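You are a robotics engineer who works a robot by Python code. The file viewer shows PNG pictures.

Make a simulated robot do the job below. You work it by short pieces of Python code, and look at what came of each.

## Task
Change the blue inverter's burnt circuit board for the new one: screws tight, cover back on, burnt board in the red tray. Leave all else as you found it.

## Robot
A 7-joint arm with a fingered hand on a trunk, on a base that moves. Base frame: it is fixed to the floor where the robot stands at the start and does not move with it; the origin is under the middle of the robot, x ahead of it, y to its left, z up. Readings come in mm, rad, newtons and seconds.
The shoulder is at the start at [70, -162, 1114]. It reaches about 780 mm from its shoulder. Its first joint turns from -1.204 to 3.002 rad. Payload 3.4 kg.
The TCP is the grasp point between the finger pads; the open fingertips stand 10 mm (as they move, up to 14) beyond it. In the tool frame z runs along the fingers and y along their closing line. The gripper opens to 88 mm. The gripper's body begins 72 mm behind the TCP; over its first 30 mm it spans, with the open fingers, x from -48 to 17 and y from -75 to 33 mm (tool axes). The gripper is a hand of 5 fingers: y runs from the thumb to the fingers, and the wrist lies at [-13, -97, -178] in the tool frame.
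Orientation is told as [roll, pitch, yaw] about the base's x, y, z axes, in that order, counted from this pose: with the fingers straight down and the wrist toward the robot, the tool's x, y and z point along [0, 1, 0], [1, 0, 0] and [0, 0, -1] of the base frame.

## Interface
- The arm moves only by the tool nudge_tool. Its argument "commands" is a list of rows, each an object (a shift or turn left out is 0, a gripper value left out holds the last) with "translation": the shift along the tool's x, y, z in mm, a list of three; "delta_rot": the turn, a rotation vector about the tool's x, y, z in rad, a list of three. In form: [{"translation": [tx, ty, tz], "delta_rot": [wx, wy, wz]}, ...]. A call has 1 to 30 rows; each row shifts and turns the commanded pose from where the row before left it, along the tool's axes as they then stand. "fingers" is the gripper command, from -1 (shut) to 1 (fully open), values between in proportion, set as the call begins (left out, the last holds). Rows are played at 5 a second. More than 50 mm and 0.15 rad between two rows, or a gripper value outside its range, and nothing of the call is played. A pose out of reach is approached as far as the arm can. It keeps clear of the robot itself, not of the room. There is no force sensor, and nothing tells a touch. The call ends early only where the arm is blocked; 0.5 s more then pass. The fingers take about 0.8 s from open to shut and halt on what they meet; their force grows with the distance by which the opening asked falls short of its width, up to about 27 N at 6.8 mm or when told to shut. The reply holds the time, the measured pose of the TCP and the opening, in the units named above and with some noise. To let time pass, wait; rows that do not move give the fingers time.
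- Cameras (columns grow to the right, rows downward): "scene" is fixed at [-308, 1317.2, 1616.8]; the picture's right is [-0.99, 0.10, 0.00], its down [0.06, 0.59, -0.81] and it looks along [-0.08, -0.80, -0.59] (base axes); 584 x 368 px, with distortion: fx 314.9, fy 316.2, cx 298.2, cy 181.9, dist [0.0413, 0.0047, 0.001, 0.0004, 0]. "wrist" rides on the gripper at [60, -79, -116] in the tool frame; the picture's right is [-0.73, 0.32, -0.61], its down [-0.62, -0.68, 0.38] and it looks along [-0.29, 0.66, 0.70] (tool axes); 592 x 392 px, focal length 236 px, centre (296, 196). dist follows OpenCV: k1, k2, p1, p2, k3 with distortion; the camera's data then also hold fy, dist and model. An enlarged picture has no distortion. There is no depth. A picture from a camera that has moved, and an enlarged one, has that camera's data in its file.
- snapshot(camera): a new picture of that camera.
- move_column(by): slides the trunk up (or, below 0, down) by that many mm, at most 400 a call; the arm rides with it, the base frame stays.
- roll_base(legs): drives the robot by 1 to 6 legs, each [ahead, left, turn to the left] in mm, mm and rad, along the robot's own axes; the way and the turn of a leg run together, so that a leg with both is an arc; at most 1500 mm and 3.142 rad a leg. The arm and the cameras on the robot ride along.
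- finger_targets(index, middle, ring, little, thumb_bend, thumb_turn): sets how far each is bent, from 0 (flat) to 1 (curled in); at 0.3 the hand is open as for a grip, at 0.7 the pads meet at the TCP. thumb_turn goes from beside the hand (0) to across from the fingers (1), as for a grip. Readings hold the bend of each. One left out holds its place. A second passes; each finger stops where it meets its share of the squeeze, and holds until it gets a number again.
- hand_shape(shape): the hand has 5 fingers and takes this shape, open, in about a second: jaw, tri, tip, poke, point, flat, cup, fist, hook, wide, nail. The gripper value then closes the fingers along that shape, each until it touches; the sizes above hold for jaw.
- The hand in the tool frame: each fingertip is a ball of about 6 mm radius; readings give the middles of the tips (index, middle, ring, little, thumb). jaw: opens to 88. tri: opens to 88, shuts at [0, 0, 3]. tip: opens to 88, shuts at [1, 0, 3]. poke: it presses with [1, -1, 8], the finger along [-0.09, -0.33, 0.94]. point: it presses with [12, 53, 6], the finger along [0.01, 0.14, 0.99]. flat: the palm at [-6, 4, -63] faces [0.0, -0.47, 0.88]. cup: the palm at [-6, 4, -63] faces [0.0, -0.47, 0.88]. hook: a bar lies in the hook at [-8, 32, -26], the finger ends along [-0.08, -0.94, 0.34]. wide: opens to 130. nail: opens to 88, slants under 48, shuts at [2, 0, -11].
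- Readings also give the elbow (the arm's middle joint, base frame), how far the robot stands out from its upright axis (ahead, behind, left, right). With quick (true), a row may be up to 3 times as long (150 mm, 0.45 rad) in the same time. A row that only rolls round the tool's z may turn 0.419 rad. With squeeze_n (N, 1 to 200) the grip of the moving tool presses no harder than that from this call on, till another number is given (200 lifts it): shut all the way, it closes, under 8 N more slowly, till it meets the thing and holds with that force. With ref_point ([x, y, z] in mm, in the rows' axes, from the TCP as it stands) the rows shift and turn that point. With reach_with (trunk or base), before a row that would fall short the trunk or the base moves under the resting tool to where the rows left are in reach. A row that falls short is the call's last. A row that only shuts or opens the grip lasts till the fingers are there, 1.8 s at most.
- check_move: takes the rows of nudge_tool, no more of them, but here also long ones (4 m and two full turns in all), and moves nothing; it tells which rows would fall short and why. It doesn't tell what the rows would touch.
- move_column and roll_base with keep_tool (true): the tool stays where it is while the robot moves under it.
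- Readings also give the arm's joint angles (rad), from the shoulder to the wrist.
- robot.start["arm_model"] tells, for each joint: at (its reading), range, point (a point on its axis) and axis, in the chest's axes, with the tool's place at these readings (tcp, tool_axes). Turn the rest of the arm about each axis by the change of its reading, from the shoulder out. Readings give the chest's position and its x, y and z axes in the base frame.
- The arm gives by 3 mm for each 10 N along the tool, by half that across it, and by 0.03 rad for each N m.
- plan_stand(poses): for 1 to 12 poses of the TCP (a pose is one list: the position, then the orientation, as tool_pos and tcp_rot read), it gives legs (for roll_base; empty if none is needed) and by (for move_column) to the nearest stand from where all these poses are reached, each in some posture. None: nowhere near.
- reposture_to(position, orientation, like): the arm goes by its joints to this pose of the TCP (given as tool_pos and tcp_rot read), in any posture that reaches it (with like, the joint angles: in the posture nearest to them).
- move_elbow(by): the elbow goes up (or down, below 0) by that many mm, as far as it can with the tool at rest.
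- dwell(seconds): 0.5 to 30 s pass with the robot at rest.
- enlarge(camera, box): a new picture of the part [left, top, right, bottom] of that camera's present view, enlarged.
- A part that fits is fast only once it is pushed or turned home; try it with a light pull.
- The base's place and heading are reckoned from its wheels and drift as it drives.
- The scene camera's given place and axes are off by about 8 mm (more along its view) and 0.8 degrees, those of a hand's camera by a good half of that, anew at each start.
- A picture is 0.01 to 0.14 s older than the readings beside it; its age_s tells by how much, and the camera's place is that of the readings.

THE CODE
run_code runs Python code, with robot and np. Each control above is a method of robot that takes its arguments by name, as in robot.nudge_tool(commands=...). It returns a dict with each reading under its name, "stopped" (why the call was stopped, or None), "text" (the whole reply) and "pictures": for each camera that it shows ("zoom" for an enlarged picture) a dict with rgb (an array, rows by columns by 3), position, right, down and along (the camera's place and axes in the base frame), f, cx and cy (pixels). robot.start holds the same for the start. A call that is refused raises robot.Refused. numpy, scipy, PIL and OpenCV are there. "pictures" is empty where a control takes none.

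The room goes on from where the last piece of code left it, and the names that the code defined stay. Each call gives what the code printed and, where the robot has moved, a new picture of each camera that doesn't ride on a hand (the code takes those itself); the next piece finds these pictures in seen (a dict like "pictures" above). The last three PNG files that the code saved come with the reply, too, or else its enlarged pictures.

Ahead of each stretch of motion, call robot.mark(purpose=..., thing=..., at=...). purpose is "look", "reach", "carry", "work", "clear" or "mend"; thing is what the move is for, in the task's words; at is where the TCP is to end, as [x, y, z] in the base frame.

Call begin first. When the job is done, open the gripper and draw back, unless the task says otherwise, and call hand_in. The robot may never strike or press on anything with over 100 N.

Request:
begin()

```text
The code runs in /workdir/runs/start0.
time_s: 0.0
tool_pos: [246.1, 121.0, 1060.8]
tcp_rot: [0.0, 0.001, -0.001]
width: 87.4
shape: jaw
bend: [0.3, 0.3, 0.3, 0.3, 0.3, 0.97]
fingertips: [[5.1, 49.2, 2.2], [-8.6, 49.8, 3.0], [-23.1, 49.6, 0.4], [-36.1, 47.3, -15.7], [0.2, -49.6, 0.6]]
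joint angles: [2.506, -0.105, -1.527, 2.22, -1.333, 1.407, -0.831]
elbow: [250.9, -100.5, 1356.3]
trunk travel left (down, up): [-600.0, 340.0]
robot x, y, heading: [-1.0, 1.1, 0.001]
stands out: [323.0, 261.0, 261.0, 261.0]
chest position: [-0.4, -0.9, 1113.1]
chest axes: [[1.0, 0.0, -0.0002], [0.0, 1.0, 0.0004], [0.0002, -0.0004, 1.0]]
at 0 s; pictures: scene
```

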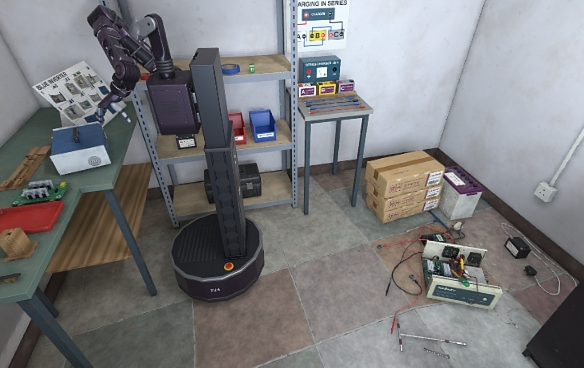

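```python
from PIL import Image
import json
print({k:(v if k!='pictures' else list(v)) for k,v in robot.start.items()})
def save(p,name,scale=1):
    im=Image.fromarray(np.asarray(p['rgb']).astype(np.uint8))
    if scale!=1: im=im.resize((int(im.width*scale),int(im.height*scale)),Image.LANCZOS)
    im.save(name)
r=robot.enlarge(camera='scene',box=[0,50,150,200]); z1=r['pictures']['zoom']; save(z1,'z1.png')
r=robot.enlarge(camera='scene',box=[0,160,150,310]); z2=r['pictures']['zoom']; save(z2,'z2.png')
r=robot.snapshot(camera='wrist'); w=r['pictures']['wrist']; save(w,'w.png',2)
print({k:v for k,v in w.items() if k!='rgb'})
print({k:v for k,v in z1.items() if k!='rgb'}, z1['rgb'].shape)
```

```text
{'stopped': None, 'text': 'time_s: 0.0\ntool_pos: [246.1, 121.0, 1060.8]\ntcp_rot: [0.0, 0.001, -0.001]\nwidth: 87.4\nshape: jaw\nbend: [0.3, 0.3, 0.3, 0.3, 0.3, 0.97]\nfingertips: [[5.1, 49.2, 2.2], [-8.6, 49.8, 3.0], [-23.1, 49.6, 0.4], [-36.1, 47.3, -15.7], [0.2, -49.6, 0.6]]\njoint angles: [2.506, -0.105, -1.527, 2.22, -1.333, 1.407, -0.831]\nelbow: [250.9, -100.5, 1356.3]\ntrunk travel left (down, up): [-600.0, 340.0]\nrobot x, y, heading: [-1.0, 1.1, 0.001]\nstands out: [323.0, 261.0, 261.0, 261.0]\nchest position: [-0.4, -0.9, 1113.1]\nchest axes: [[1.0, 0.0, -0.0002], [0.0, 1.0, 0.0004], [0.0002, -0.0004, 1.0]]', 'time_s': 0.0, 'tool_pos': [246.1, 121.0, 1060.8], 'tcp_rot': [0.0, 0.001, -0.001], 'width': 87.4, 'shape': 'jaw', 'bend': [0.3, 0.3, 0.3, 0.3, 0.3, 0.97], 'fingertips': [[5.1, 49.2, 2.2], [-8.6, 49.8, 3.0], [-23.1, 49.6, 0.4], [-36.1, 47.3, -15.7], [0.2, -49.6, 0.6]], 'joint angles': [2.506, -0.105, -1.527, 2.22, -1.333, 1.407, -0.831], 'elbow': [250.9, -100.5, 1356.3], 'trunk travel left (down, up)': [-600.0, 340.0], 'robot x, y, heading': [-1.0, 1.1, 0.001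], 'stands out': [323.0, 261.0, 261.0, 261.0], 'chest position': [-0.4, -0.9, 1113.1], 'chest axes': [[1.0, 0.0, -0.0002], [0.0, 1.0, 0.0004], [0.0002, -0.0004, 1.0]], 'pictures': ['scene', 'wrist'], 'arm_model': {'at': [2.50594, -0.10472, -1.52769, 2.22006, -1.33273, 1.40656, -0.83025], 'range': [[-1.15192, 2.96706], [-0.40143, 2.56563], [-2.56563, 2.56563], [0.03491, 2.51327], [-2.86234, 2.86234], [-1.41372, 1.41372], [-3.00197, 3.00197]], 'point': [[69.8, -94.6, 0.1], [69.8, -161.2, 0.1], [124.5, -151.5, 74.3], [249.4, -100.4, 245.6], [224.9, -20.1, 218.5], [147.9, 109.1, 124.2], [181.0, 109.2, 80.3]], 'axis': [[0.0, -1.0, 0.0004], [0.8048, -0.0003, -0.5936], [0.5904, 0.1049, 0.8003], [-0.8013, -0.0426, 0.5967], [-0.4339, 0.728, -0.5308], [-0.5891, -0.675, -0.4442], [0.6016, 0.0006, -0.7988]], 'slides': [False, False, False, False, False, False, False], 'tcp': [244.7, 121.8, -53.6], 'tool_axes': [[-0.0007, 1.0, 0.0002], [1.0, 0.0007, -0.0003], [-0.0003, 0.0002, -1.0]]}}
{'position': array([ 167.6,  181.1, 1176.6]), 'right': array([ 0.3252, -0.7265,  0.6054]), 'down': array([-0.6807, -0.6242, -0.3835]), 'along': array([ 0.6564, -0.2874, -0.6975]), 'f': 236.0, 'cx': 296.0, 'cy': 196.0, 'age_s': 0.024}
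{'position': array([-308. , 1317.2, 1616.8]), 'right': array([-0.9945,  0.1045,  0.    ]), 'down': array([ 0.0618,  0.5885, -0.8061]), 'along': array([-0.0842, -0.8017, -0.5917]), 'f': 795.6, 'cx': 731.5, 'cy': 327.1, 'age_s': 0.045} (372, 584, 3)
at 0 s; pictures: z1.png, z2.png, w.png
```

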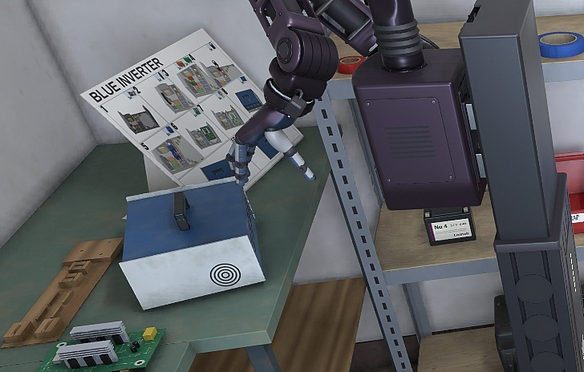

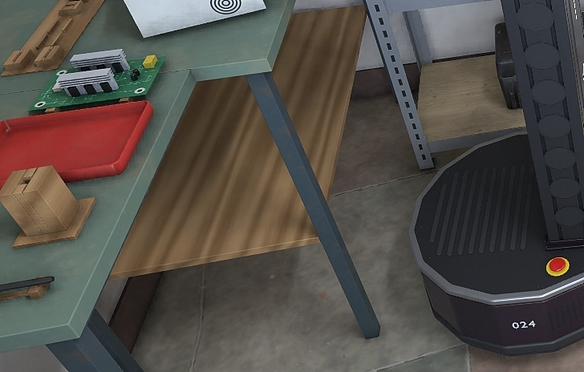

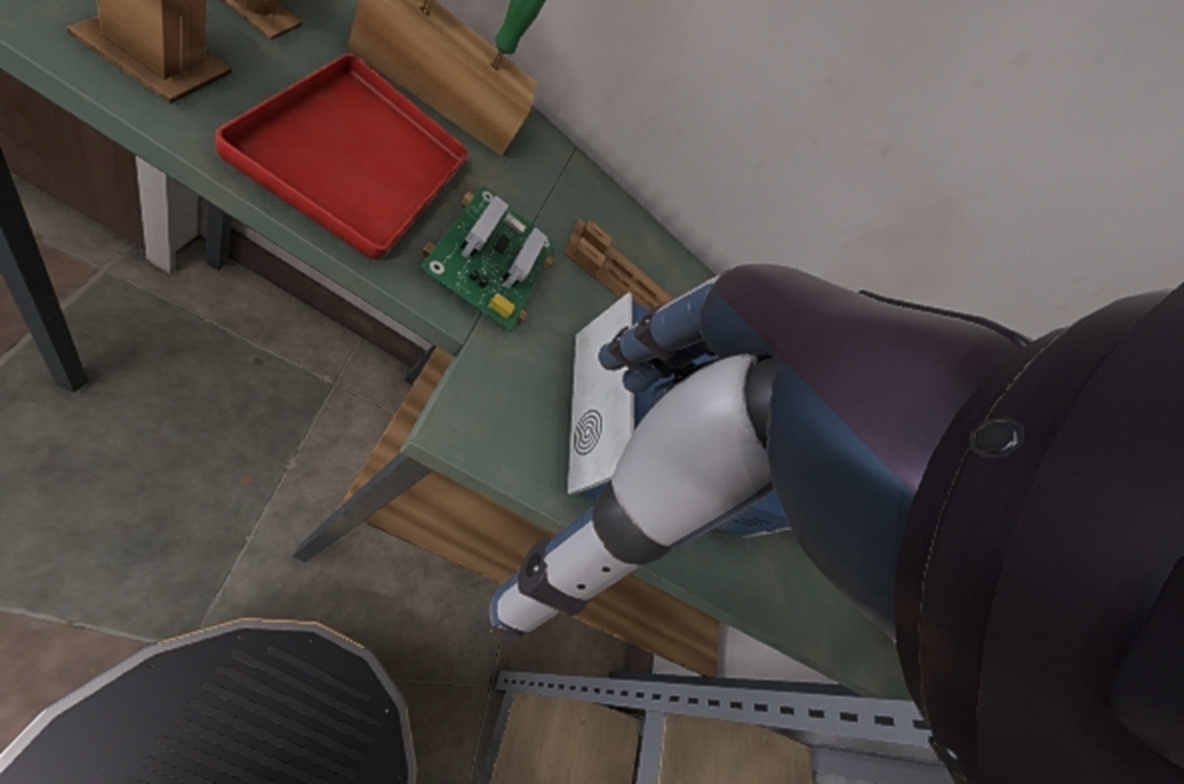

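```python
def zoom(cam,box,name,scale=2):
    r=robot.enlarge(camera=cam,box=box); z=r['pictures']['zoom']; save(z,name,scale); return z
a=zoom('scene',[28,58,118,118],'z1.png')
b=zoom('scene',[0,105,120,185],'z2.png')
c=zoom('scene',[0,170,90,290],'z3.png')
```

```text
at 0 s; pictures: z1.png, z2.png, z3.png
```

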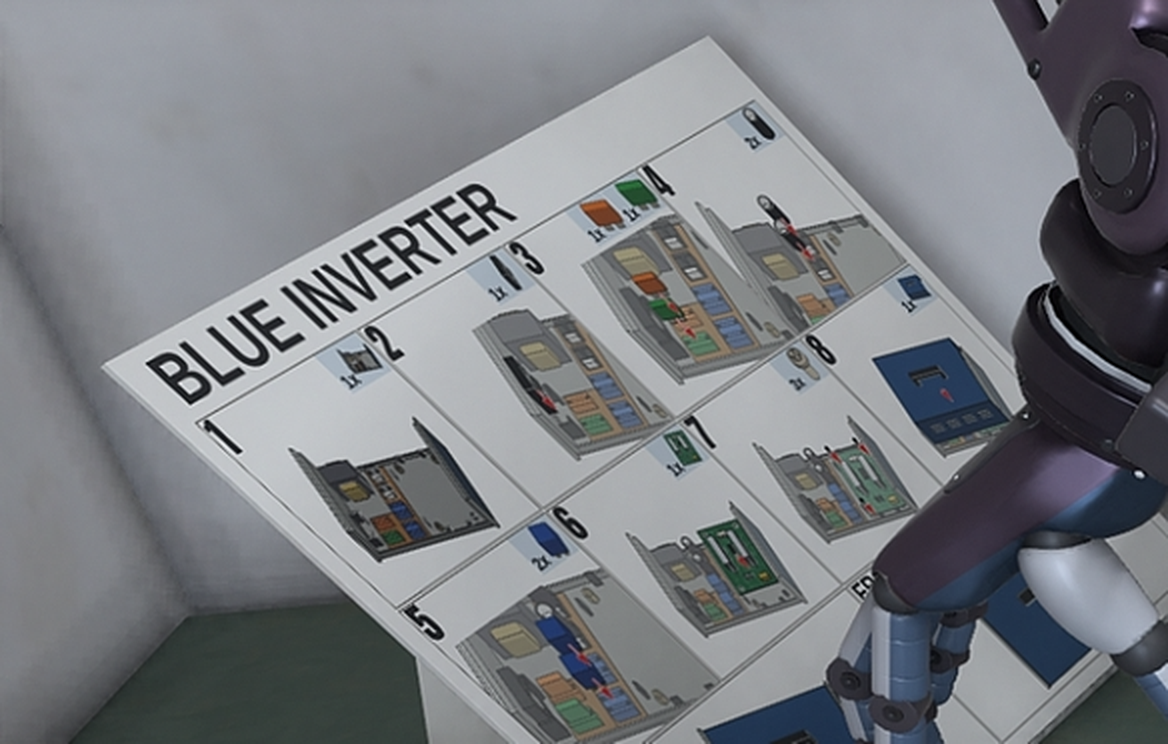

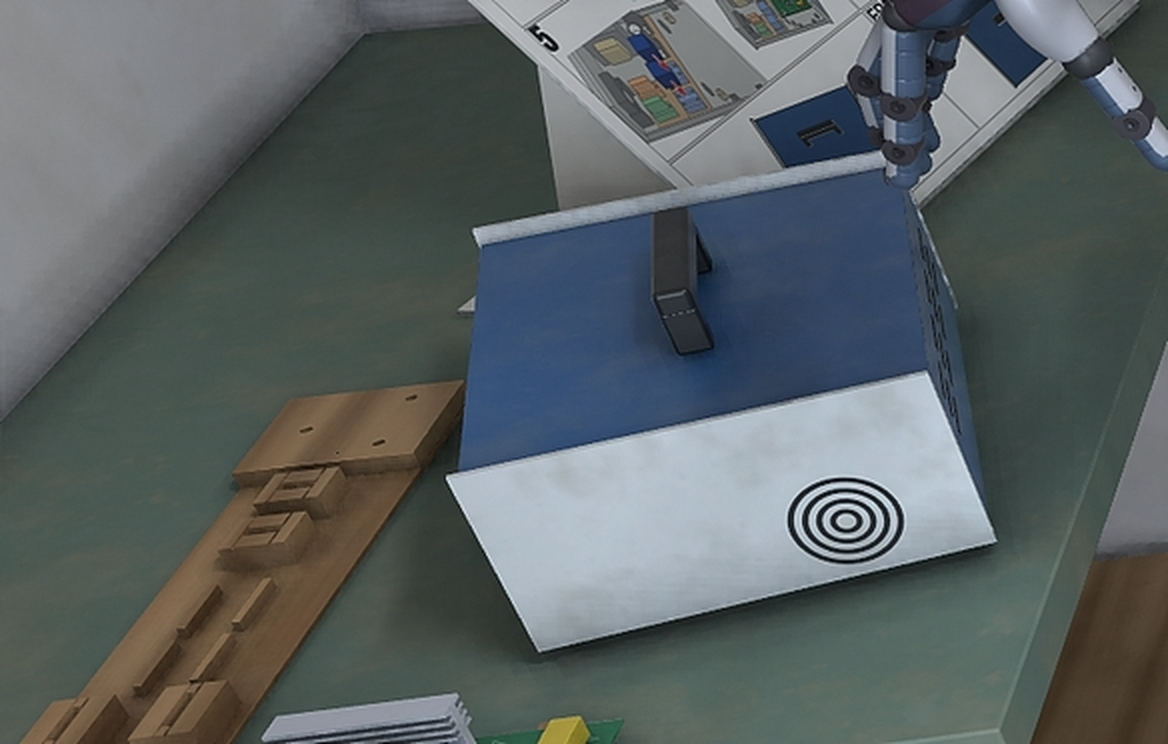

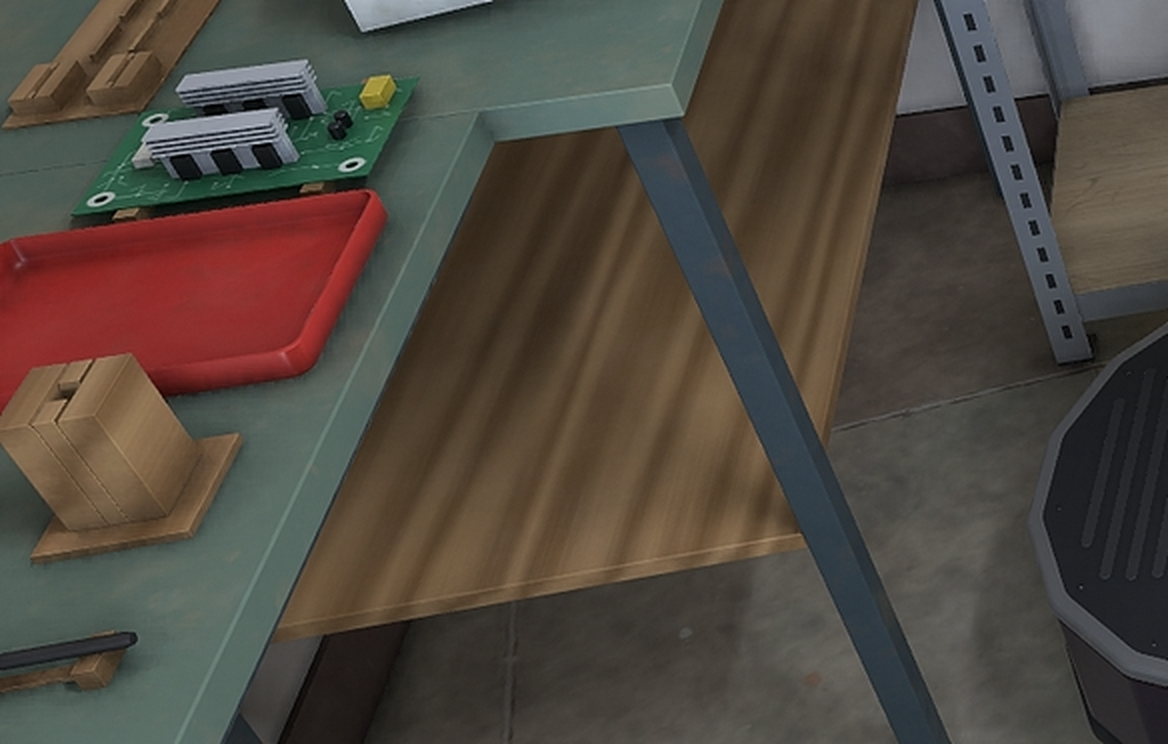

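```python
a=zoom('wrist',[0,0,290,100],'z1.png')
b=zoom('wrist',[190,80,340,180],'z2.png')
c=zoom('scene',[60,75,125,120],'z3.png')
```

```text
at 0 s; pictures: z1.png, z2.png, z3.png
```

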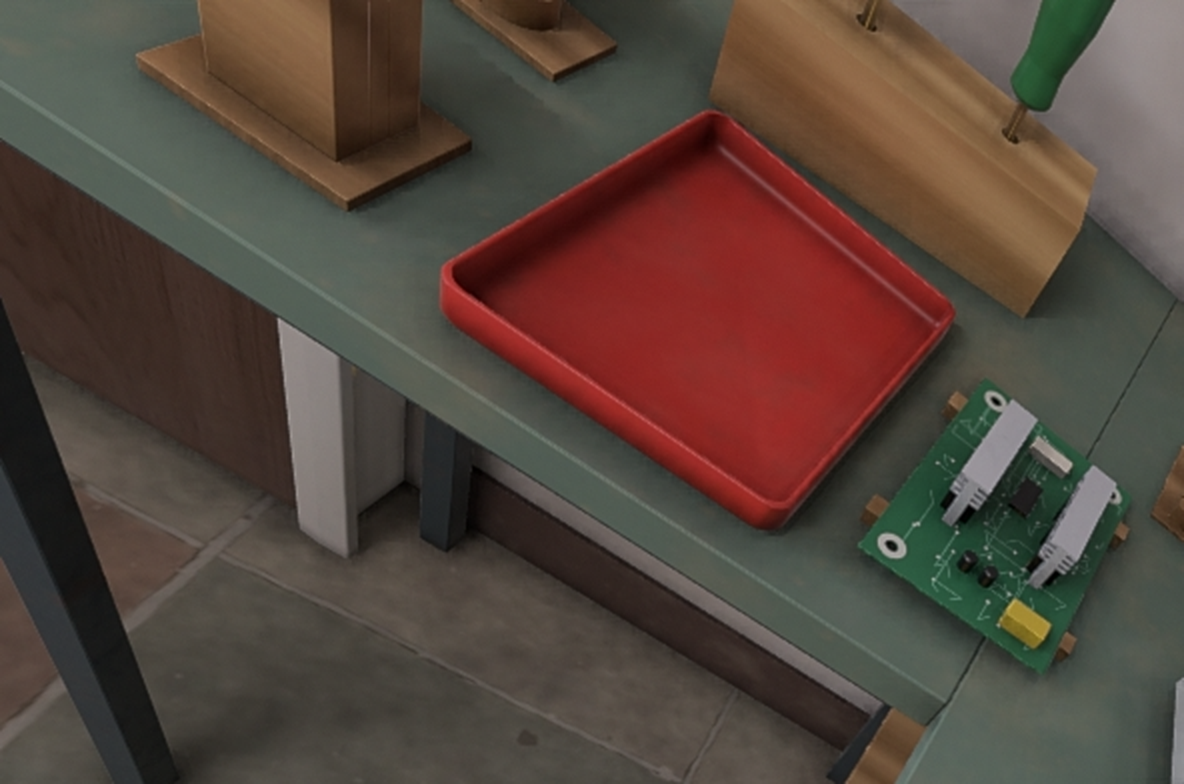

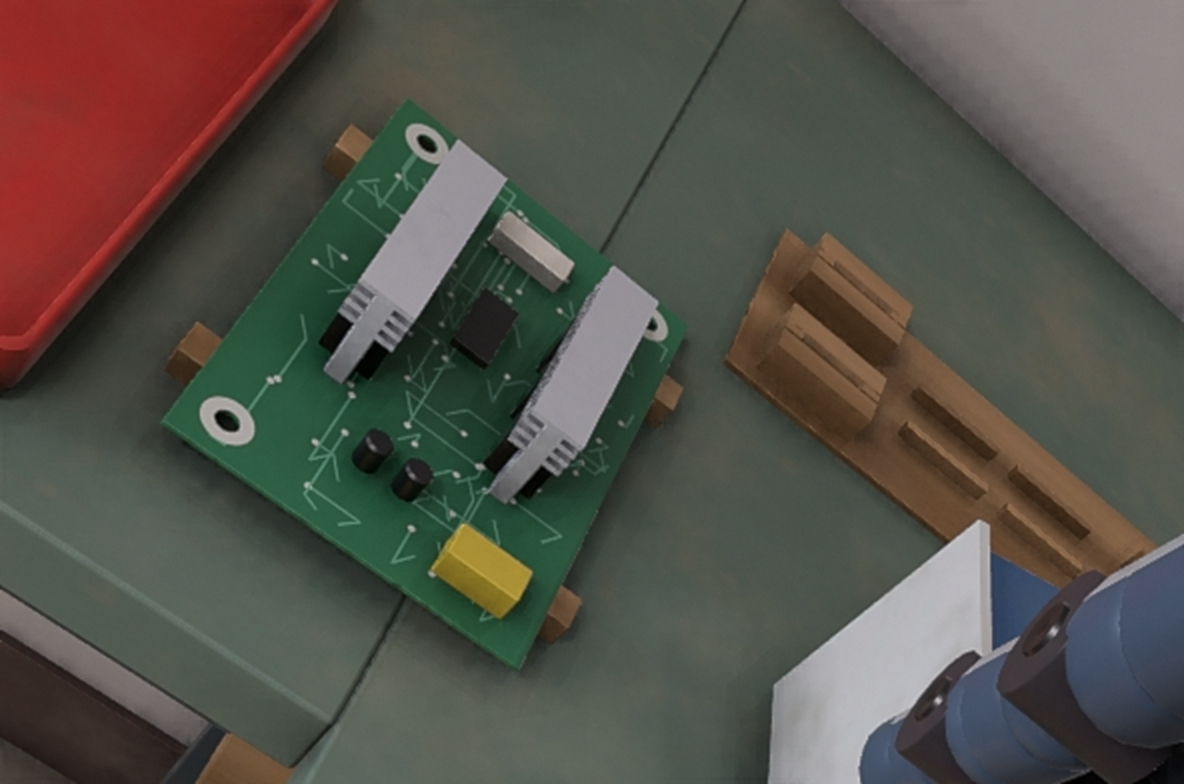

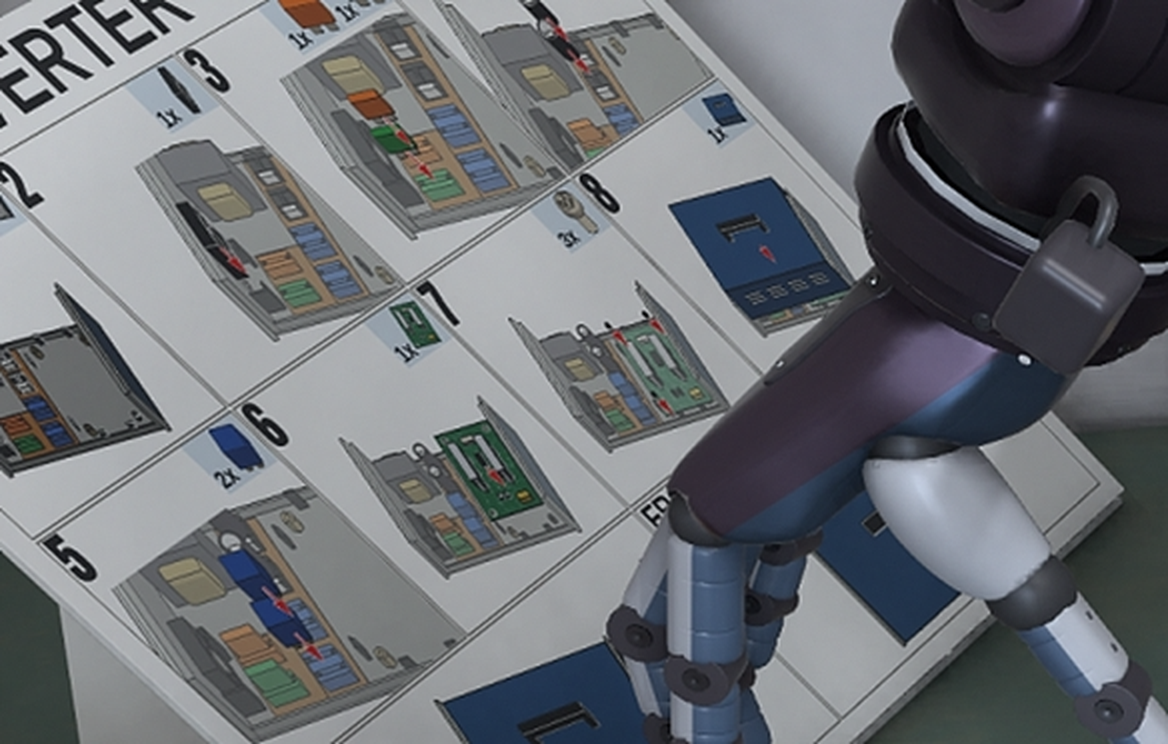

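```python
from scipy.spatial.transform import Rotation as Rot
import cv2, time
np.set_printoptions(precision=2,suppress=True,linewidth=160)
def ray(p,u,v,s=1):
    if s!=1:
        u=(u+0.5)/s-0.5; v=(v+0.5)/s-0.5
    if 'dist' in p and p['dist'] is not None:
        K=np.array([[p['f'],0,p['cx']],[0,p.get('fy',p['f']),p['cy']],[0,0,1]])
        x,y=cv2.undistortPoints(np.array([[[u,v]]],float),K,np.array(p['dist'],float))[0,0]
    else:
        x=(u-p['cx'])/p['f']; y=(v-p['cy'])/p['f']
    d=x*np.array(p['right'])+y*np.array(p['down'])+np.array(p['along'])
    return np.array(p['position'],float), d/np.linalg.norm(d)
def tri(*rays):
    A=np.zeros((3,3));b=np.zeros(3)
    for o,d in rays:
        M=np.eye(3)-np.outer(d,d);A+=M;b+=M@o
    X=np.linalg.solve(A,b)
    return X,[round(float(np.linalg.norm(np.cross(X-o,d))),1) for o,d in rays]
def onz(r,z):
    o,d=r; return o+d*(z-o[2])/d[2]
def proj(p,X,s=1):
    q=np.array(X,float)-np.array(p['position'])
    z=q@np.array(p['along'])
    u=p['cx']+p['f']*(q@np.array(p['right']))/z; v=p['cy']+p['f']*(q@np.array(p['down']))/z
    return np.array([(u+0.5)*s-0.5,(v+0.5)*s-0.5])
def Z(cam,box):
    return robot.enlarge(camera=cam,box=box)['pictures']['zoom']
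wb=Z('wrist',[190,80,340,180]); wa=Z('wrist',[0,0,290,100])
sb=Z('scene',[0,105,120,185]); sc=Z('scene',[0,170,90,290])
w0=w
for n,a,b in [('case top far',(wb,982,520),(sb,447,476)),('case bot far',(wb,772,684),(sb,540,652)),
  ('case bot near',(w0,567,494),(sb,997,541)),
  ('hole far-left',(wb,427,143),(sc,99,199)),('hole near-left',(wb,227,420),(sc,351,164)),('hole far-right',(wb,650,323),(sc,154,120)),
  ('corner near-right',(wb,521,668),(sc,418,79)),('corner far-left',(wb,408,100),(sc,72,216)),
  ('bench corner',(w0,404,450),(sc,682,84)),('bench inner corner',(wb,333,724),(sc,480,112)),
  ('tray corner',(wa,775,507),(sc,374,192)),('tray corner2',(wa,447,265),(sc,297,350)),
  ('block base',(wa,349,199),(sc,241,434))]:
    print(n,*tri(ray(*a,s=2),ray(*b,s=2)))
print(robot.start['pictures']['scene'].keys())
```

```text
case top far [591.09  72.63 900.51] [12.9, 12.9]
case bot far [585.93  76.71 808.68] [13.0, 13.0]
case bot near [396.27  15.39 823.72] [13.1, 13.1]
hole far-left [659.18 254.32 810.83] [12.2, 12.2]
hole near-left [516.9  236.34 814.44] [12.5, 12.5]
hole far-right [672.61 170.85 809.37] [12.4, 12.4]
corner near-right [520.06 141.02 811.66] [12.4, 12.4]
corner far-left [669.13 267.15 809.18] [11.5, 11.5]
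bench corner [344.79 156.46 810.7 ] [11.8, 11.8]
bench inner corner [471.43 169.85 803.28] [12.1, 12.1]
tray corner [479.63 279.2  824.32] [12.1, 12.1]
tray corner2 [462.15 417.1  824.06] [7.7, 7.7]
block base [473.01 464.66 806.91] [9.7, 9.7]
dict_keys(['position', 'right', 'down', 'along', 'f', 'cx', 'cy', 'fy', 'dist', 'model', 'age_s', 'rgb'])
at 0 s; pictures: 012_zoom.png, 013_zoom.png, 014_zoom.png
```

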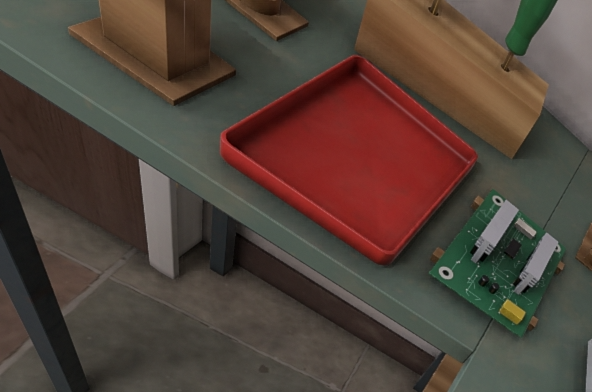

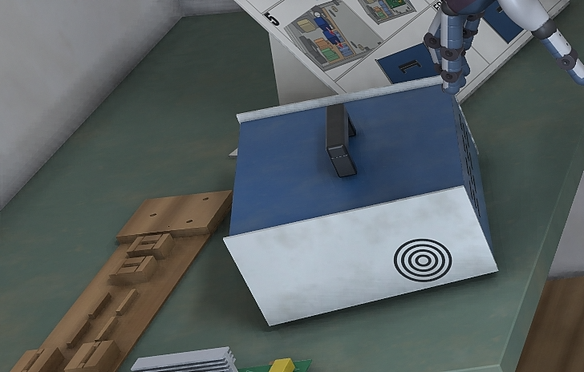

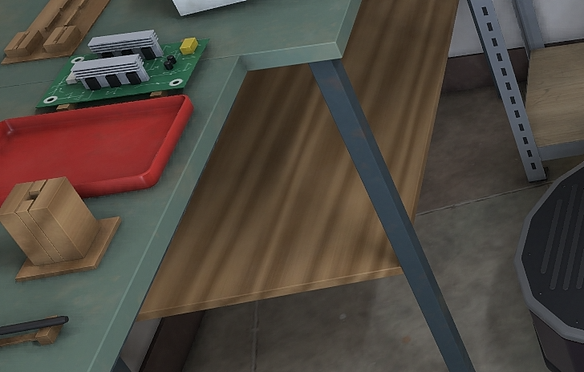

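```python
R0=np.array([[0,1,0],[1,0,0],[0,0,-1.]]).T
def Rof(rpy):
    return Rot.from_euler('xyz',rpy).as_matrix()@R0
def rpy_of(R):
    return Rot.from_matrix(R@R0.T).as_euler('xyz')
def pose(r): return np.array(r['tool_pos'],float),Rof(r['tcp_rot'])
st=robot.start
p,R=pose(st)
tips=[p+R@np.array(t) for t in st['fingertips']]
from PIL import ImageDraw
def draw(pic,pts,name,s=2,rad=4,lines=()):
    im=Image.fromarray(np.asarray(pic['rgb']).astype(np.uint8)); im=im.resize((int(im.width*s),int(im.height*s)),Image.LANCZOS)
    d=ImageDraw.Draw(im)
    for i,X in enumerate(pts):
        u,v=proj(pic,X,s); d.ellipse([u-rad,v-rad,u+rad,v+rad],outline=(255,255,0)); d.text((u+rad+1,v),str(i),fill=(255,255,0))
    for A,B in lines:
        a=proj(pic,A,s);b=proj(pic,B,s); d.line([*a,*b],fill=(255,0,255))
    im.save(name)
s1=Z('scene',[80,90,150,135]); draw(s1,tips,'z1.png')
w1=Z('wrist',[220,150,400,340]); draw(w1,tips,'z2.png')
# orthophoto
sp=st['pictures']['scene']
def ortho(pics,z,x0,x1,y0,y1,res=1.0):
    xs=np.arange(x1,x0,-res); ys=np.arange(y1,y0,-res)
    X,Y=np.meshgrid(xs,ys,indexing='ij'); P=np.stack([X,Y,np.full_like(X,z)],-1)
    out=np.zeros(X.shape+(3,),np.uint8)
    for p in pics:
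        q=P-np.array(p['position']); zz=q@np.array(p['along'])
        u=(p['cx']+p['f']*(q@np.array(p['right']))/zz).astype(np.float32); v=(p['cy']+p['f']*(q@np.array(p['down']))/zz).astype(np.float32)
        im=cv2.remap(np.asarray(p['rgb']).astype(np.uint8),u,v,cv2.INTER_CUBIC)
        h,w_=p['rgb'].shape[:2]; m=(zz>0)&(u>=0)&(u<w_-1)&(v>=0)&(v<h-1); out[m]=im[m]
    return out
def grid(out,x0,x1,y0,y1,res,step,name):
    im=Image.fromarray(out); d=ImageDraw.Draw(im,'RGBA')
    for x in np.arange(np.ceil(x0/step)*step,x1,step):
        r_=(x1-x)/res; d.line([0,r_,im.width,r_],fill=(255,255,0,70)); d.text((2,r_),f'{x:.0f}',fill=(255,255,0))
    for y in np.arange(np.ceil(y0/step)*step,y1,step):
        c=(y1-y)/res; d.line([c,0,c,im.height],fill=(255,255,0,70)); d.text((c+2,2),f'{y:.0f}',fill=(255,255,0))
    im.save(name)
sA=Z('scene',[0,60,180,320])
o=ortho([sA,sb,sc],805,250,1100,-800,800,1.25); grid(o,250,1100,-800,800,1.25,100,'z3.png')
```

```text
at 0 s; pictures: z1.png, z2.png, z3.png
```

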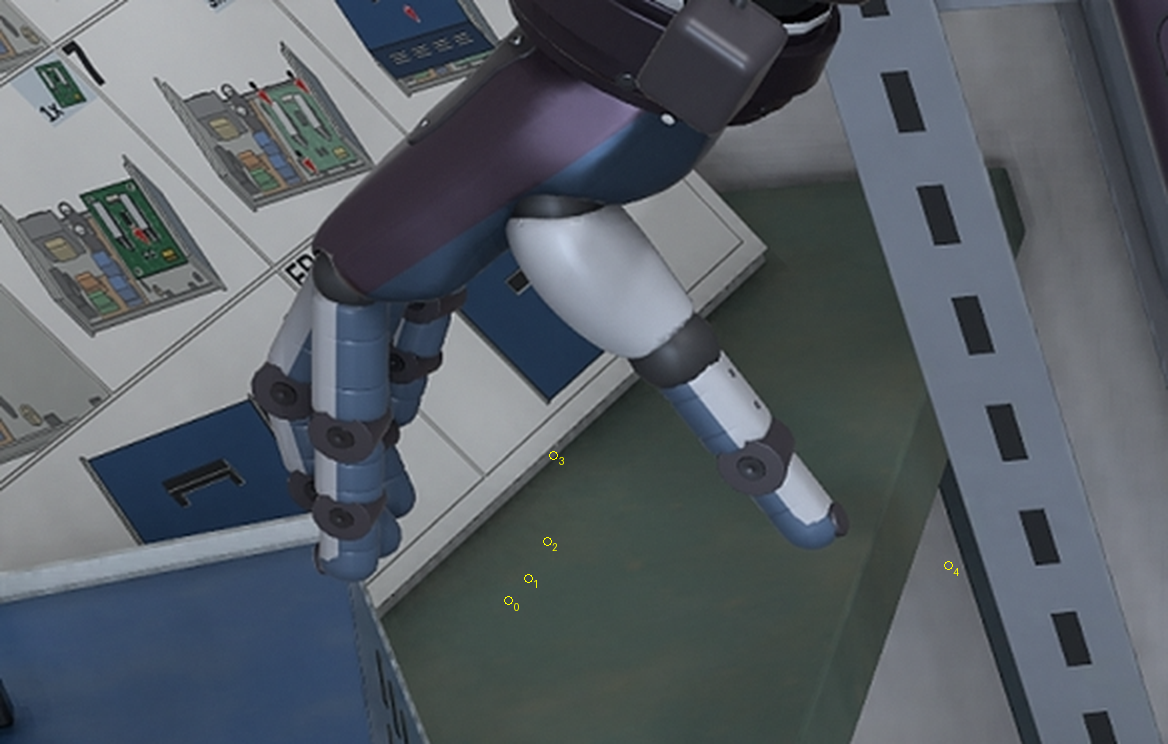

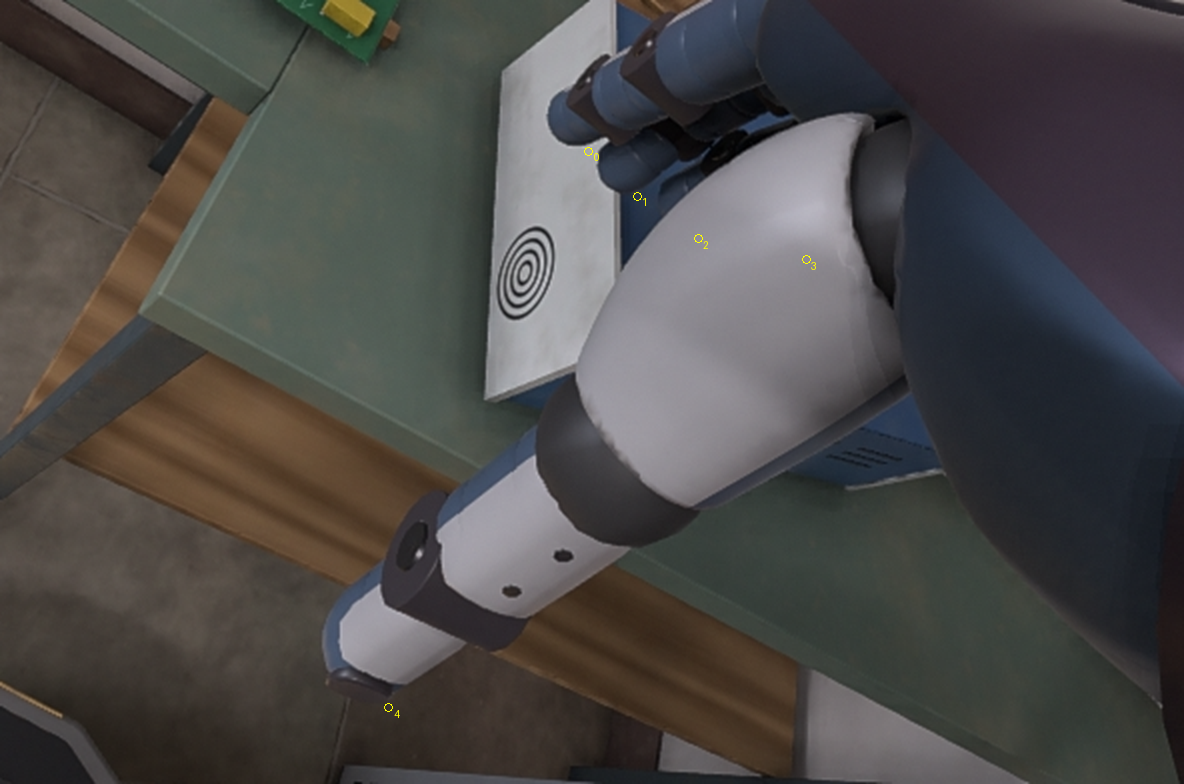

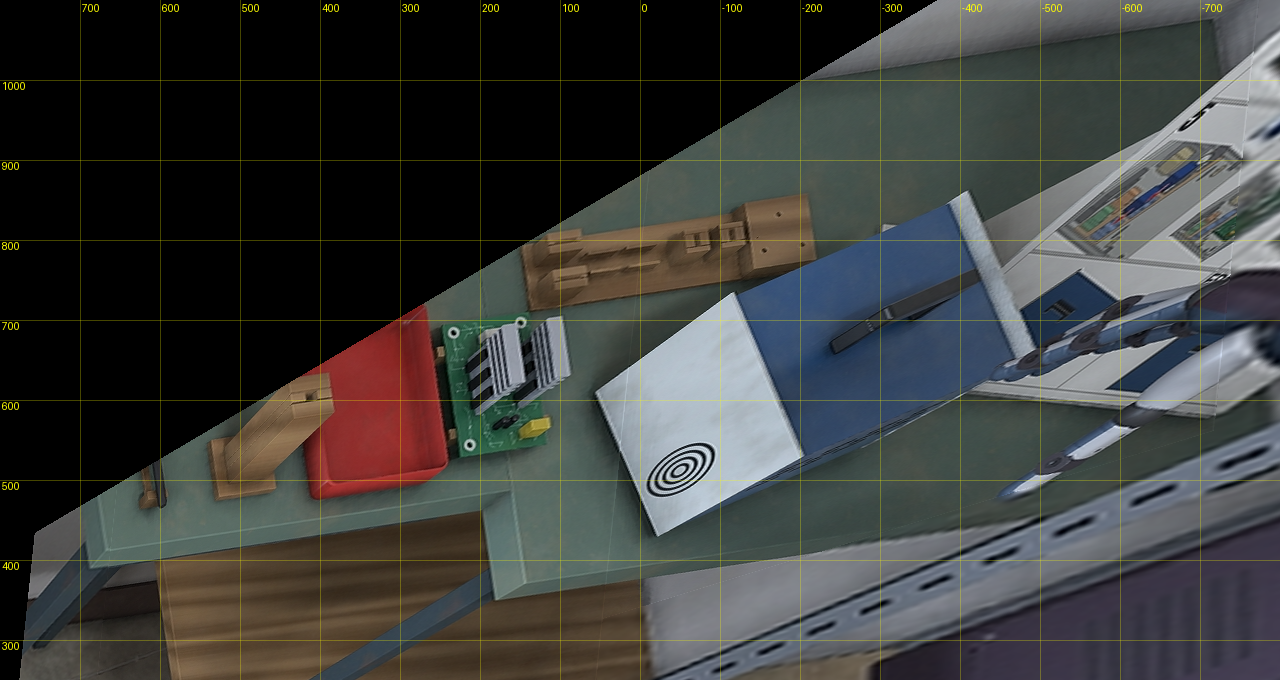

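```python
from scipy.optimize import least_squares
CAL={'scene':np.zeros(6),'wrist':np.zeros(6)}
def camR(p): 
    M=np.array([p['right'],p['down'],p['along']],float).T
    U,_,Vt=np.linalg.svd(M); return U@Vt
def kind(p): return 'scene' if np.linalg.norm(np.array(p['position'])-[-308,1317.2,1616.8])<5 else 'wrist'
def fix(p,c=None):
    c=CAL[kind(p)] if c is None else c
    M=camR(p); M2=M@Rot.from_rotvec(c[3:]).as_matrix()
    q=dict(p); q['position']=np.array(p['position'])+M@c[:3]; q['right'],q['down'],q['along']=M2.T
    return q
OBS=[]  # (name,pic,u,v,scale,sigma_px_at_scale)
def ob(n,p,u,v,s=2,sig=2): OBS.append((n,p,u,v,s,sig))
KNOWN={}
for n,a,b in [('case_tf',(wb,982,520),(sb,447,476)),('case_bf',(wb,772,684),(sb,540,652)),
  ('case_bn',(w1,486,401),(sb,997,541)),('fan',(w1,525,272),(sb,846,520)),
  ('nb_hFL',(wb,427,143),(sc,99,199)),('nb_hNL',(wb,227,420),(sc,351,164)),('nb_hFR',(wb,650,323),(sc,154,120)),
  ('nb_cNR',(wb,521,668),(sc,418,79)),('nb_cFL',(wb,408,100),(sc,72,216)),
  ('blockbase',(wa,349,199),(sc,241,434))]:
    ob(n,*a);ob(n,*b)
ob('t0',s1,347,553,sig=8);ob('t4',s1,812,520,sig=8);ob('t0',w1,575,118,sig=8);ob('t1',w1,626,165,sig=8);ob('t4',w1,365,655,sig=12)
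KNOWN={'t0':tips[0],'t1':tips[1],'t4':tips[4]}
PT={}
def BA():
    names=sorted({o[0] for o in OBS}-set(KNOWN))
    X0=[tri(*[ray(fix(o[1]),o[2],o[3],o[4]) for o in OBS if o[0]==n])[0] for n in names]
    def res(x):
        c={'scene':x[:6],'wrist':x[6:12]}; P=dict(zip(names,x[12:].reshape(-1,3))); P.update(KNOWN)
        out=[x[:3]/[8,8,14],x[3:6]/0.012,x[6:9]/[4.5,4.5,7],x[9:12]/0.007]
        cache={}
        for n,p,u,v,s,sig in OBS:
            if id(p) not in cache: cache[id(p)]=fix(p,c[kind(p)])
            out.append((proj(cache[id(p)],P[n],s)-[u,v])/sig)
        return np.concatenate(out)
    x=np.concatenate([CAL['scene'],CAL['wrist'],np.ravel(X0)])
    sol=least_squares(res,x,x_scale='jac',loss='soft_l1',f_scale=2)
    CAL['scene']=sol.x[:6];CAL['wrist']=sol.x[6:12]
    PT.update(zip(names,sol.x[12:].reshape(-1,3)))
    rr=res(sol.x)[12:].reshape(-1,2)
    print('scene',CAL['scene'][:3],np.degrees(CAL['scene'][3:]),'wrist',CAL['wrist'][:3],np.degrees(CAL['wrist'][3:]))
    for n in names+list(KNOWN): print(n,PT.get(n,KNOWN.get(n)),[round(float(np.linalg.norm(r_)),1) for r_,o in zip(rr,OBS) if o[0]==n])
BA()
zt=PT['blockbase'][2]-6
for n,a in [('sheet back leg',(sb,459,311)),('sheet bottom right',(s1,765,255)),('sheet bottom edge',(s1,385,610)),('bench far corner',(s1,1005,168))]:
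    print(n,onz(ray(fix(a[0]),*a[1:],s=2),zt))
o=ortho([fix(sA),fix(sb),fix(sc)],zt,250,1100,-800,800,1.25); grid(o,250,1100,-800,800,1.25,100,'z3.png')
o=ortho([fix(w0),fix(wa),fix(wb)],zt,250,1100,-800,800,1.25); grid(o,250,1100,-800,800,1.25,100,'z2.png')
```

```text
scene [ 3.12 -0.59 15.78] [-0.47  0.7   0.25] wrist [ 2.28  5.3  -1.64] [-0.32  0.03 -0.14]
blockbase [458.27 455.55 800.89] [0.6, 0.7]
case_bf [564.78  71.41 803.95] [0.3, 0.4]
case_bn [388.6   -3.05 803.27] [0.1, 0.1]
case_tf [564.24  70.94 898.81] [0.1, 0.2]
fan [438.87  20.15 834.11] [0.3, 0.2]
nb_cFL [646.96 259.06 805.5 ] [0.0, 0.1]
nb_cNR [502.7  133.94 805.03] [0.3, 0.7]
nb_hFL [637.24 246.5  806.61] [0.5, 0.9]
nb_hFR [648.68 164.73 806.17] [0.2, 0.3]
nb_hNL [499.78 228.65 807.69] [0.3, 0.5]
t0 [ 295.3   126.05 1058.55] [1.5, 0.1]
t1 [ 295.89  112.35 1057.75] [0.3]
t4 [ 196.5   121.25 1060.25] [0.3, 0.7]
sheet back leg [ 770.71 -290.9   794.89]
sheet bottom right [ 527.99 -685.33  794.89]
sheet bottom edge [ 563.28 -395.84  794.89]
bench far corner [ 460.97 -762.26  794.89]
at 0 s; pictures: z3.png, z2.png
```

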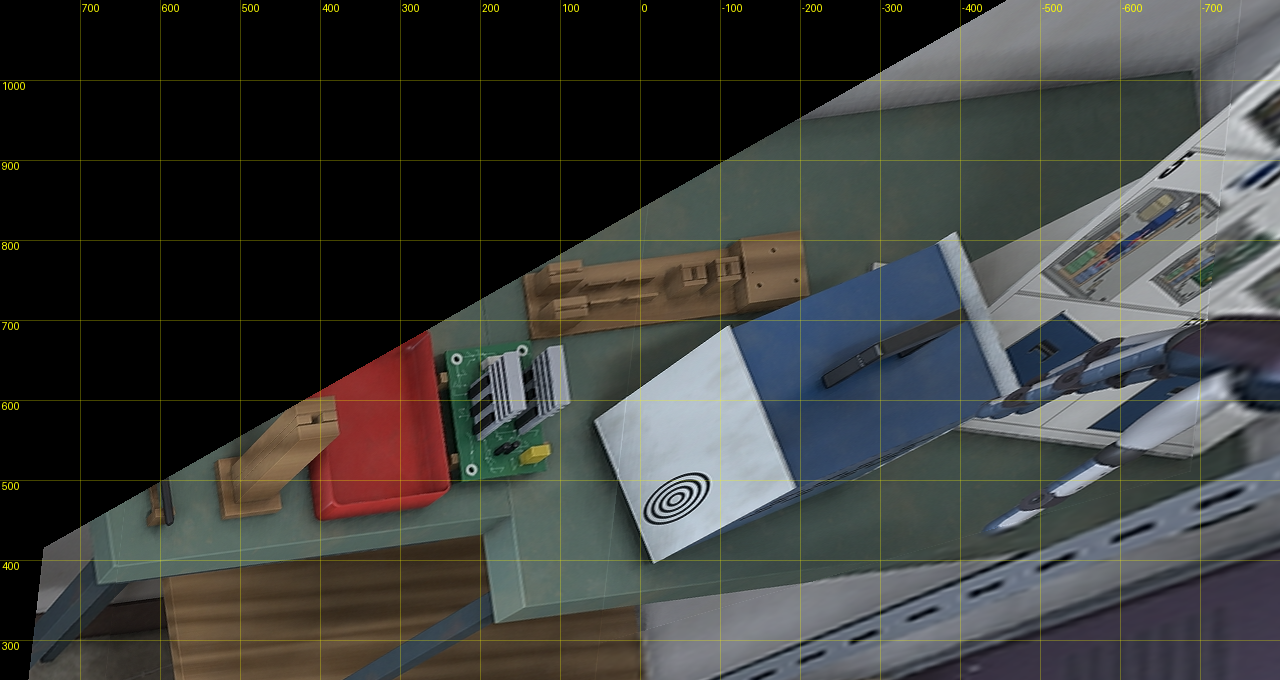

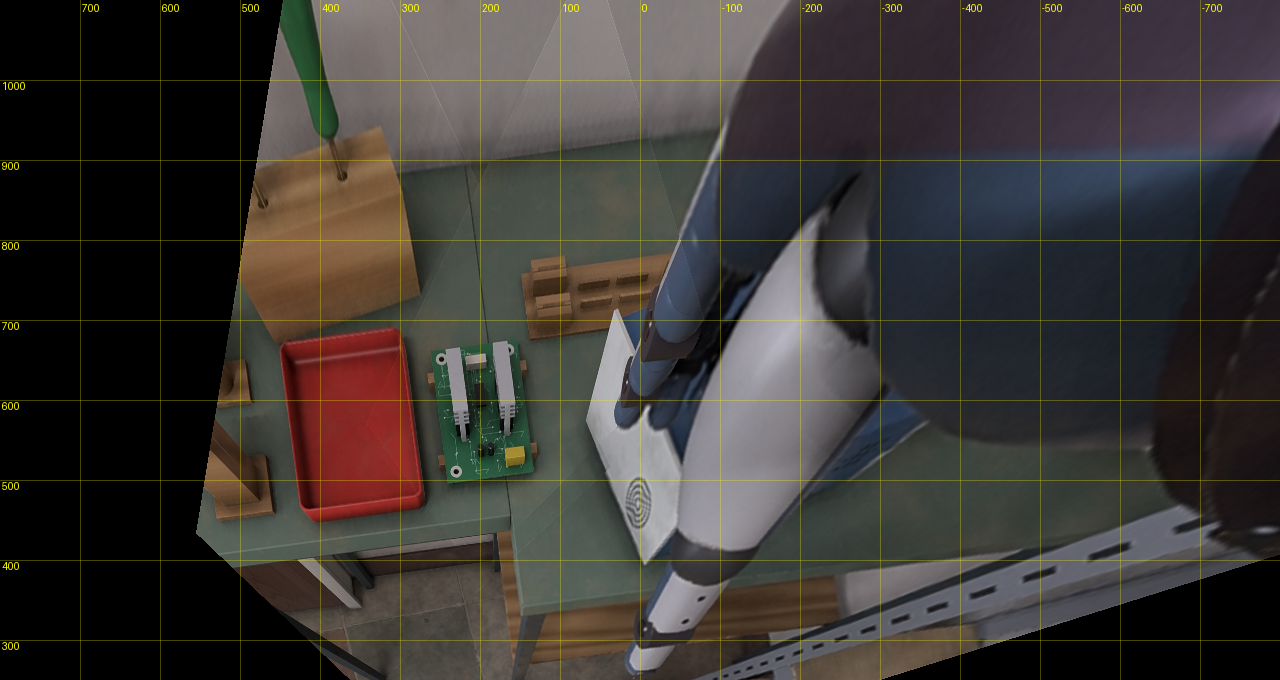

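```python
s2=Z('scene',[50,118,110,156]); save(s2,'z1.png',2)
for n,a,z in [('top near left',(sb,926,372),899),('top far left',(sb,447,476),899),('top far right',(sb,473,230),899),('top right edge',(sb,880,152),899),('foot',(sb,696,352),895)]:
    print(n,onz(ray(fix(a[0]),*a[1:],s=2),z))
am=st['arm_model']
JA=np.array(am['at']);JR=np.array(am['range']);JP=np.array(am['point']);JX=np.array(am['axis']);JX/=np.linalg.norm(JX,axis=1)[:,None]
T0=np.array(am['tcp']);TA=np.array(am['tool_axes']).T
def rodr(a,t):
    K=np.array([[0,-a[2],a[1]],[a[2],0,-a[0]],[-a[1],a[0],0]]); return np.eye(3)+np.sin(t)*K+(1-np.cos(t))*K@K
def fk(q,full=False):
    Rm=np.eye(3);t=np.zeros(3);pts=[];ax=[]
    for i in range(7):
        pts.append(Rm@JP[i]+t);ax.append(Rm@JX[i])
        Q=rodr(JX[i],q[i]-JA[i]); t=Rm@(JP[i]-Q@JP[i])+t; Rm=Rm@Q
    if full: return Rm@T0+t,Rm@TA,np.array(pts),np.array(ax)
    return Rm@T0+t,Rm@TA
print(np.linalg.norm(JP[3]-JP[1]),np.linalg.norm(JP[5]-JP[3]),TA.T@(JP[5]-T0),TA.T@(JP[6]-T0),TA.T@JX[6])
print(fk(np.zeros(7),True))
```

```text
top near left [387.78  -0.93 899.  ]
top far left [564.18  71.05 899.  ]
top far right [ 665.93 -174.41  899.  ]
top right edge [ 496.14 -244.43  899.  ]
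foot [506.66 -39.95 895.  ]
310.1984042512147 262.5461102358974 [ -12.6   -96.86 -177.77] [ -12.53  -63.75 -133.88] [0.  0.6 0.8]
(array([  40.33, -148.94, -770.  ]), array([[-0. ,  0.8, -0.6],
       [ 1. , -0. , -0. ],
       [-0. , -0.6, -0.8]]), array([[  69.8 ,  -94.6 ,    0.1 ],
       [  69.78, -161.2 ,    0.15],
       [  69.82, -161.26,  -92.54],
       [  98.45, -161.29, -308.73],
       [  69.91, -161.36, -392.2 ],
       [  69.99, -161.46, -569.73],
       [  69.97, -161.41, -624.71]]), array([[ 0., -1.,  0.],
       [-1., -0., -0.],
       [ 0., -0., -1.],
       [ 0., -1.,  0.],
       [ 0., -0., -1.],
       [ 0., -1.,  0.],
       [ 0., -0., -1.]]))
at 0 s; pictures: z1.png
```

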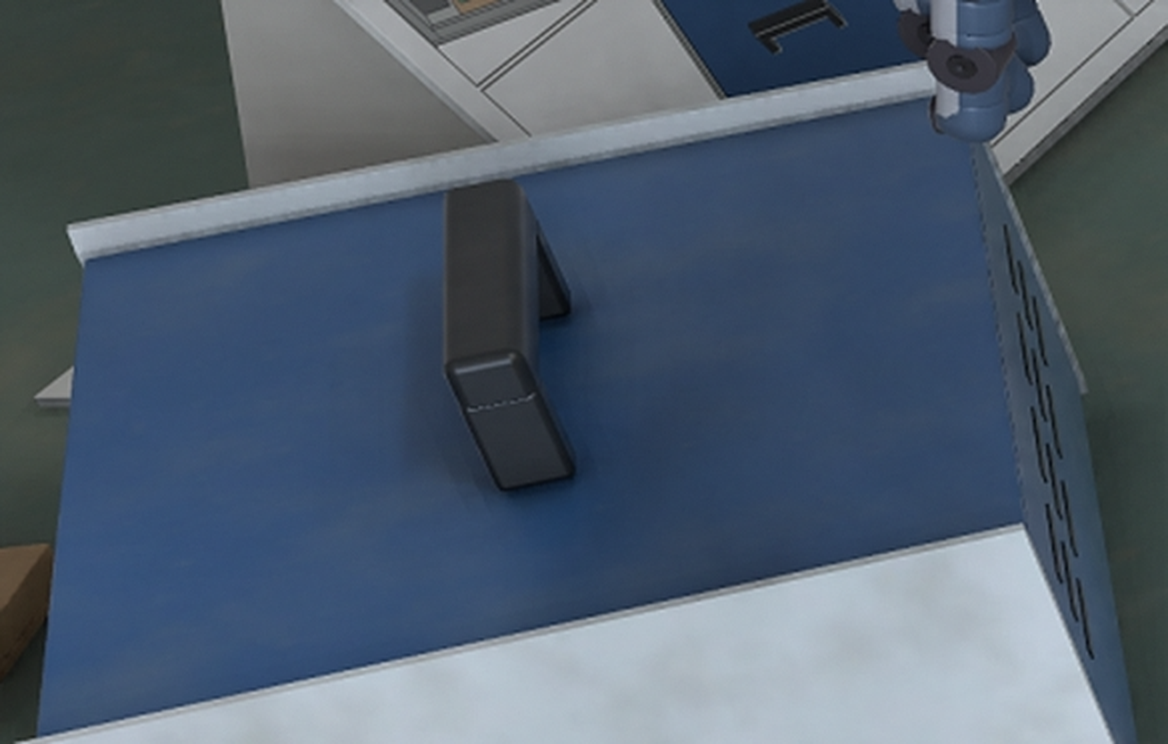

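```python
f2=fix(s2)
for zc in (888,891):
    foot=onz(ray(f2,538,484,2),zc); foot2=onz(ray(f2,570,313,2),zc)
    o,d=ray(f2,485,356,2); t=np.linalg.lstsq(d[:2,None],(foot-o)[:2],rcond=None)[0][0]; top=o+d*t
    print(zc,foot,foot2,top,onz(ray(f2,480,183,2),top[2]),onz(ray(f2,85,263,2),zc),onz(ray(f2,447,362,2),top[2]),onz(ray(f2,523,352,2),top[2]))
S0=np.array([69.8,-161.3,0.1]);UA=np.array([28.6,0,-308.9]);FA=np.array([-28.5,0,-261.0])
RT0=fk(np.zeros(7))[1]; WT=np.array([-12.6,-96.86,-177.77])
def Ry(t): c,s=np.cos(t),np.sin(t); return np.array([[c,0,s],[0,1,0],[-s,0,c]])
def Rz(t): c,s=np.cos(t),np.sin(t); return np.array([[c,-s,0],[s,c,0],[0,0,1]])
_q4=np.linspace(0.21,2.513,400); _d=np.array([np.linalg.norm(UA+Ry(-q)@FA) for q in _q4])
SW=np.radians(np.arange(-180,180,5.))
def wrap(a): return (a+np.pi)%(2*np.pi)-np.pi
def ik_all(p,R):
    """p,R in chest frame -> q [2 wrist branches, nSW, 7], margin"""
    W=p+R@WT; v=W-S0; d=np.linalg.norm(v)
    if d>_d[0] or d<_d[-1]: return None,np.full((2,len(SW)),-1.)
    q4=np.interp(-d,-_d,_q4); v0=UA+Ry(-q4)@FA
    n0=v0/np.linalg.norm(v0); e0=UA-n0*(UA@n0); e0/=np.linalg.norm(e0); F0=np.array([n0,e0,np.cross(n0,e0)]).T
    n=v/d; a=np.array([0,0,-1.]); a=a-n*(a@n); a/=np.linalg.norm(a); b=np.cross(n,a)
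    e=np.cos(SW)[:,None]*a+np.sin(SW)[:,None]*b
    F=np.stack([np.tile(n,(len(SW),1)),e,np.cross(n,e)],-1); Rs=F@F0.T
    A=Rot.from_matrix(Rs).as_euler('YXZ'); q1,q2,q3=(-A).T
    alt=np.stack([wrap(q1+np.pi),wrap(np.pi-q2),wrap(q3+np.pi)],1); Q=np.stack([q1,q2,q3],1)
    m=lambda Q:np.minimum(Q-JR[:3,0],JR[:3,1]-Q).min(1)
    Q=np.where((m(alt)>m(Q))[:,None],alt,Q)
    Rw=np.transpose(Rs@Ry(-q4),(0,2,1))@(R@RT0.T)
    b_=np.arccos(np.clip(Rw[:,2,2],-1,1)); a_=np.arctan2(Rw[:,1,2],Rw[:,0,2]); c_=np.arctan2(Rw[:,2,1],-Rw[:,2,0])
    w1=-np.stack([a_,b_,c_],1); w2=np.stack([wrap(w1[:,0]+np.pi),-w1[:,1],wrap(w1[:,2]+np.pi)],1)
    q=np.stack([np.concatenate([Q,np.full((len(SW),1),q4),w],1) for w in (w1,w2)])
    return q,np.minimum(q-JR[:,0],JR[:,1]-q).min(-1)
def tochest(p,R,stand):
    x,y,th,h=stand; M=Rz(-th); return M@(np.array(p)-[x,y,h]),M@R
q,m=ik_all(*tochest(*pose(st),(-0.4,-0.9,0,1113.1)))
i=np.unravel_index(np.argmin(np.linalg.norm(q-JA,axis=-1)),m.shape); print(i,np.degrees(SW[i[1]]),q[i],m[i])
def feas(P,stand,yaws,tilt=np.eye(3)):
    return np.array([ik_all(*tochest(P,Rz(y)@R0@tilt,stand))[1] for y in yaws])
yaws=np.radians(np.arange(-180,180,10.))
def show(P,stand):
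    M=feas(P,stand,yaws)
    for y,m in zip(yaws,M): print(f'{np.degrees(y):5.0f}',''.join('#' if a>0.1 and b>0.1 else 'a' if a>0.1 else 'b' if b>0.1 else '.' for a,b in zip(*m)))
show([600,-83,990],(60,0,0,1350))
```

```text
888 [514.19 -52.93 888.  ] [ 541.46 -138.02  888.  ] [513.2  -53.53 920.57] [ 550.93 -142.57  920.57] [ 668.06 -177.43  888.  ] [520.44 -51.53 920.57] [505.53 -54.56 920.57]
891 [510.75 -47.27 891.  ] [ 537.9  -132.01  891.  ] [509.76 -47.87 923.44] [ 547.34 -136.54  923.44] [ 663.98 -171.25  891.  ] [516.97 -45.88 923.44] [502.13 -48.9  923.44]
(np.int64(1), np.int64(8)) -140.0 [ 2.52 -0.1  -1.54  2.21 -1.33  1.39 -0.84] 0.01921287671984273
 -180 ........................................................................
 -170 ........................................................................
 -160 ........................................................................
 -150 ........................................................................
 -140 ........................................................................
 -130 ........................................................................
 -120 ........................................................................
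 -110 ........................................................................
 -100 ........................................................................
  -90 ........................................................................
  -80 ........................................................................
  -70 .........#..............................................................
  -60 .........##.............................................................
  -50 .........###............................................................
  -40 .........####...........................................................
  -30 .........######.........................................................
  -20 ..........#######.......................................................
  -10 ..........###########...................................................
    0 ..........##############a...............................................
   10 ..........#################aa...........................................
   20 ..........###################aa.........................................
   30 ..........################aaaaa.........................................
   40 ..........###########aaaaaaaaa#.........................................
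   50 ..........aaaaaaaaaaaaaaa######.........................................
   60 ..........####################..........................................
   70 .........b###################...........................................
   80 .........bb################.............................................
   90 .........bb##############...............................................
  100 .........bb############.................................................
  110 .........bb#########....................................................
  120 ........bbb##...........................................................
  130 ........................................................................
  140 ........................................................................
  150 ........................................................................
  160 ........................................................................
  170 ........................................................................
at 0 s; pictures: none, as the robot has not moved
```

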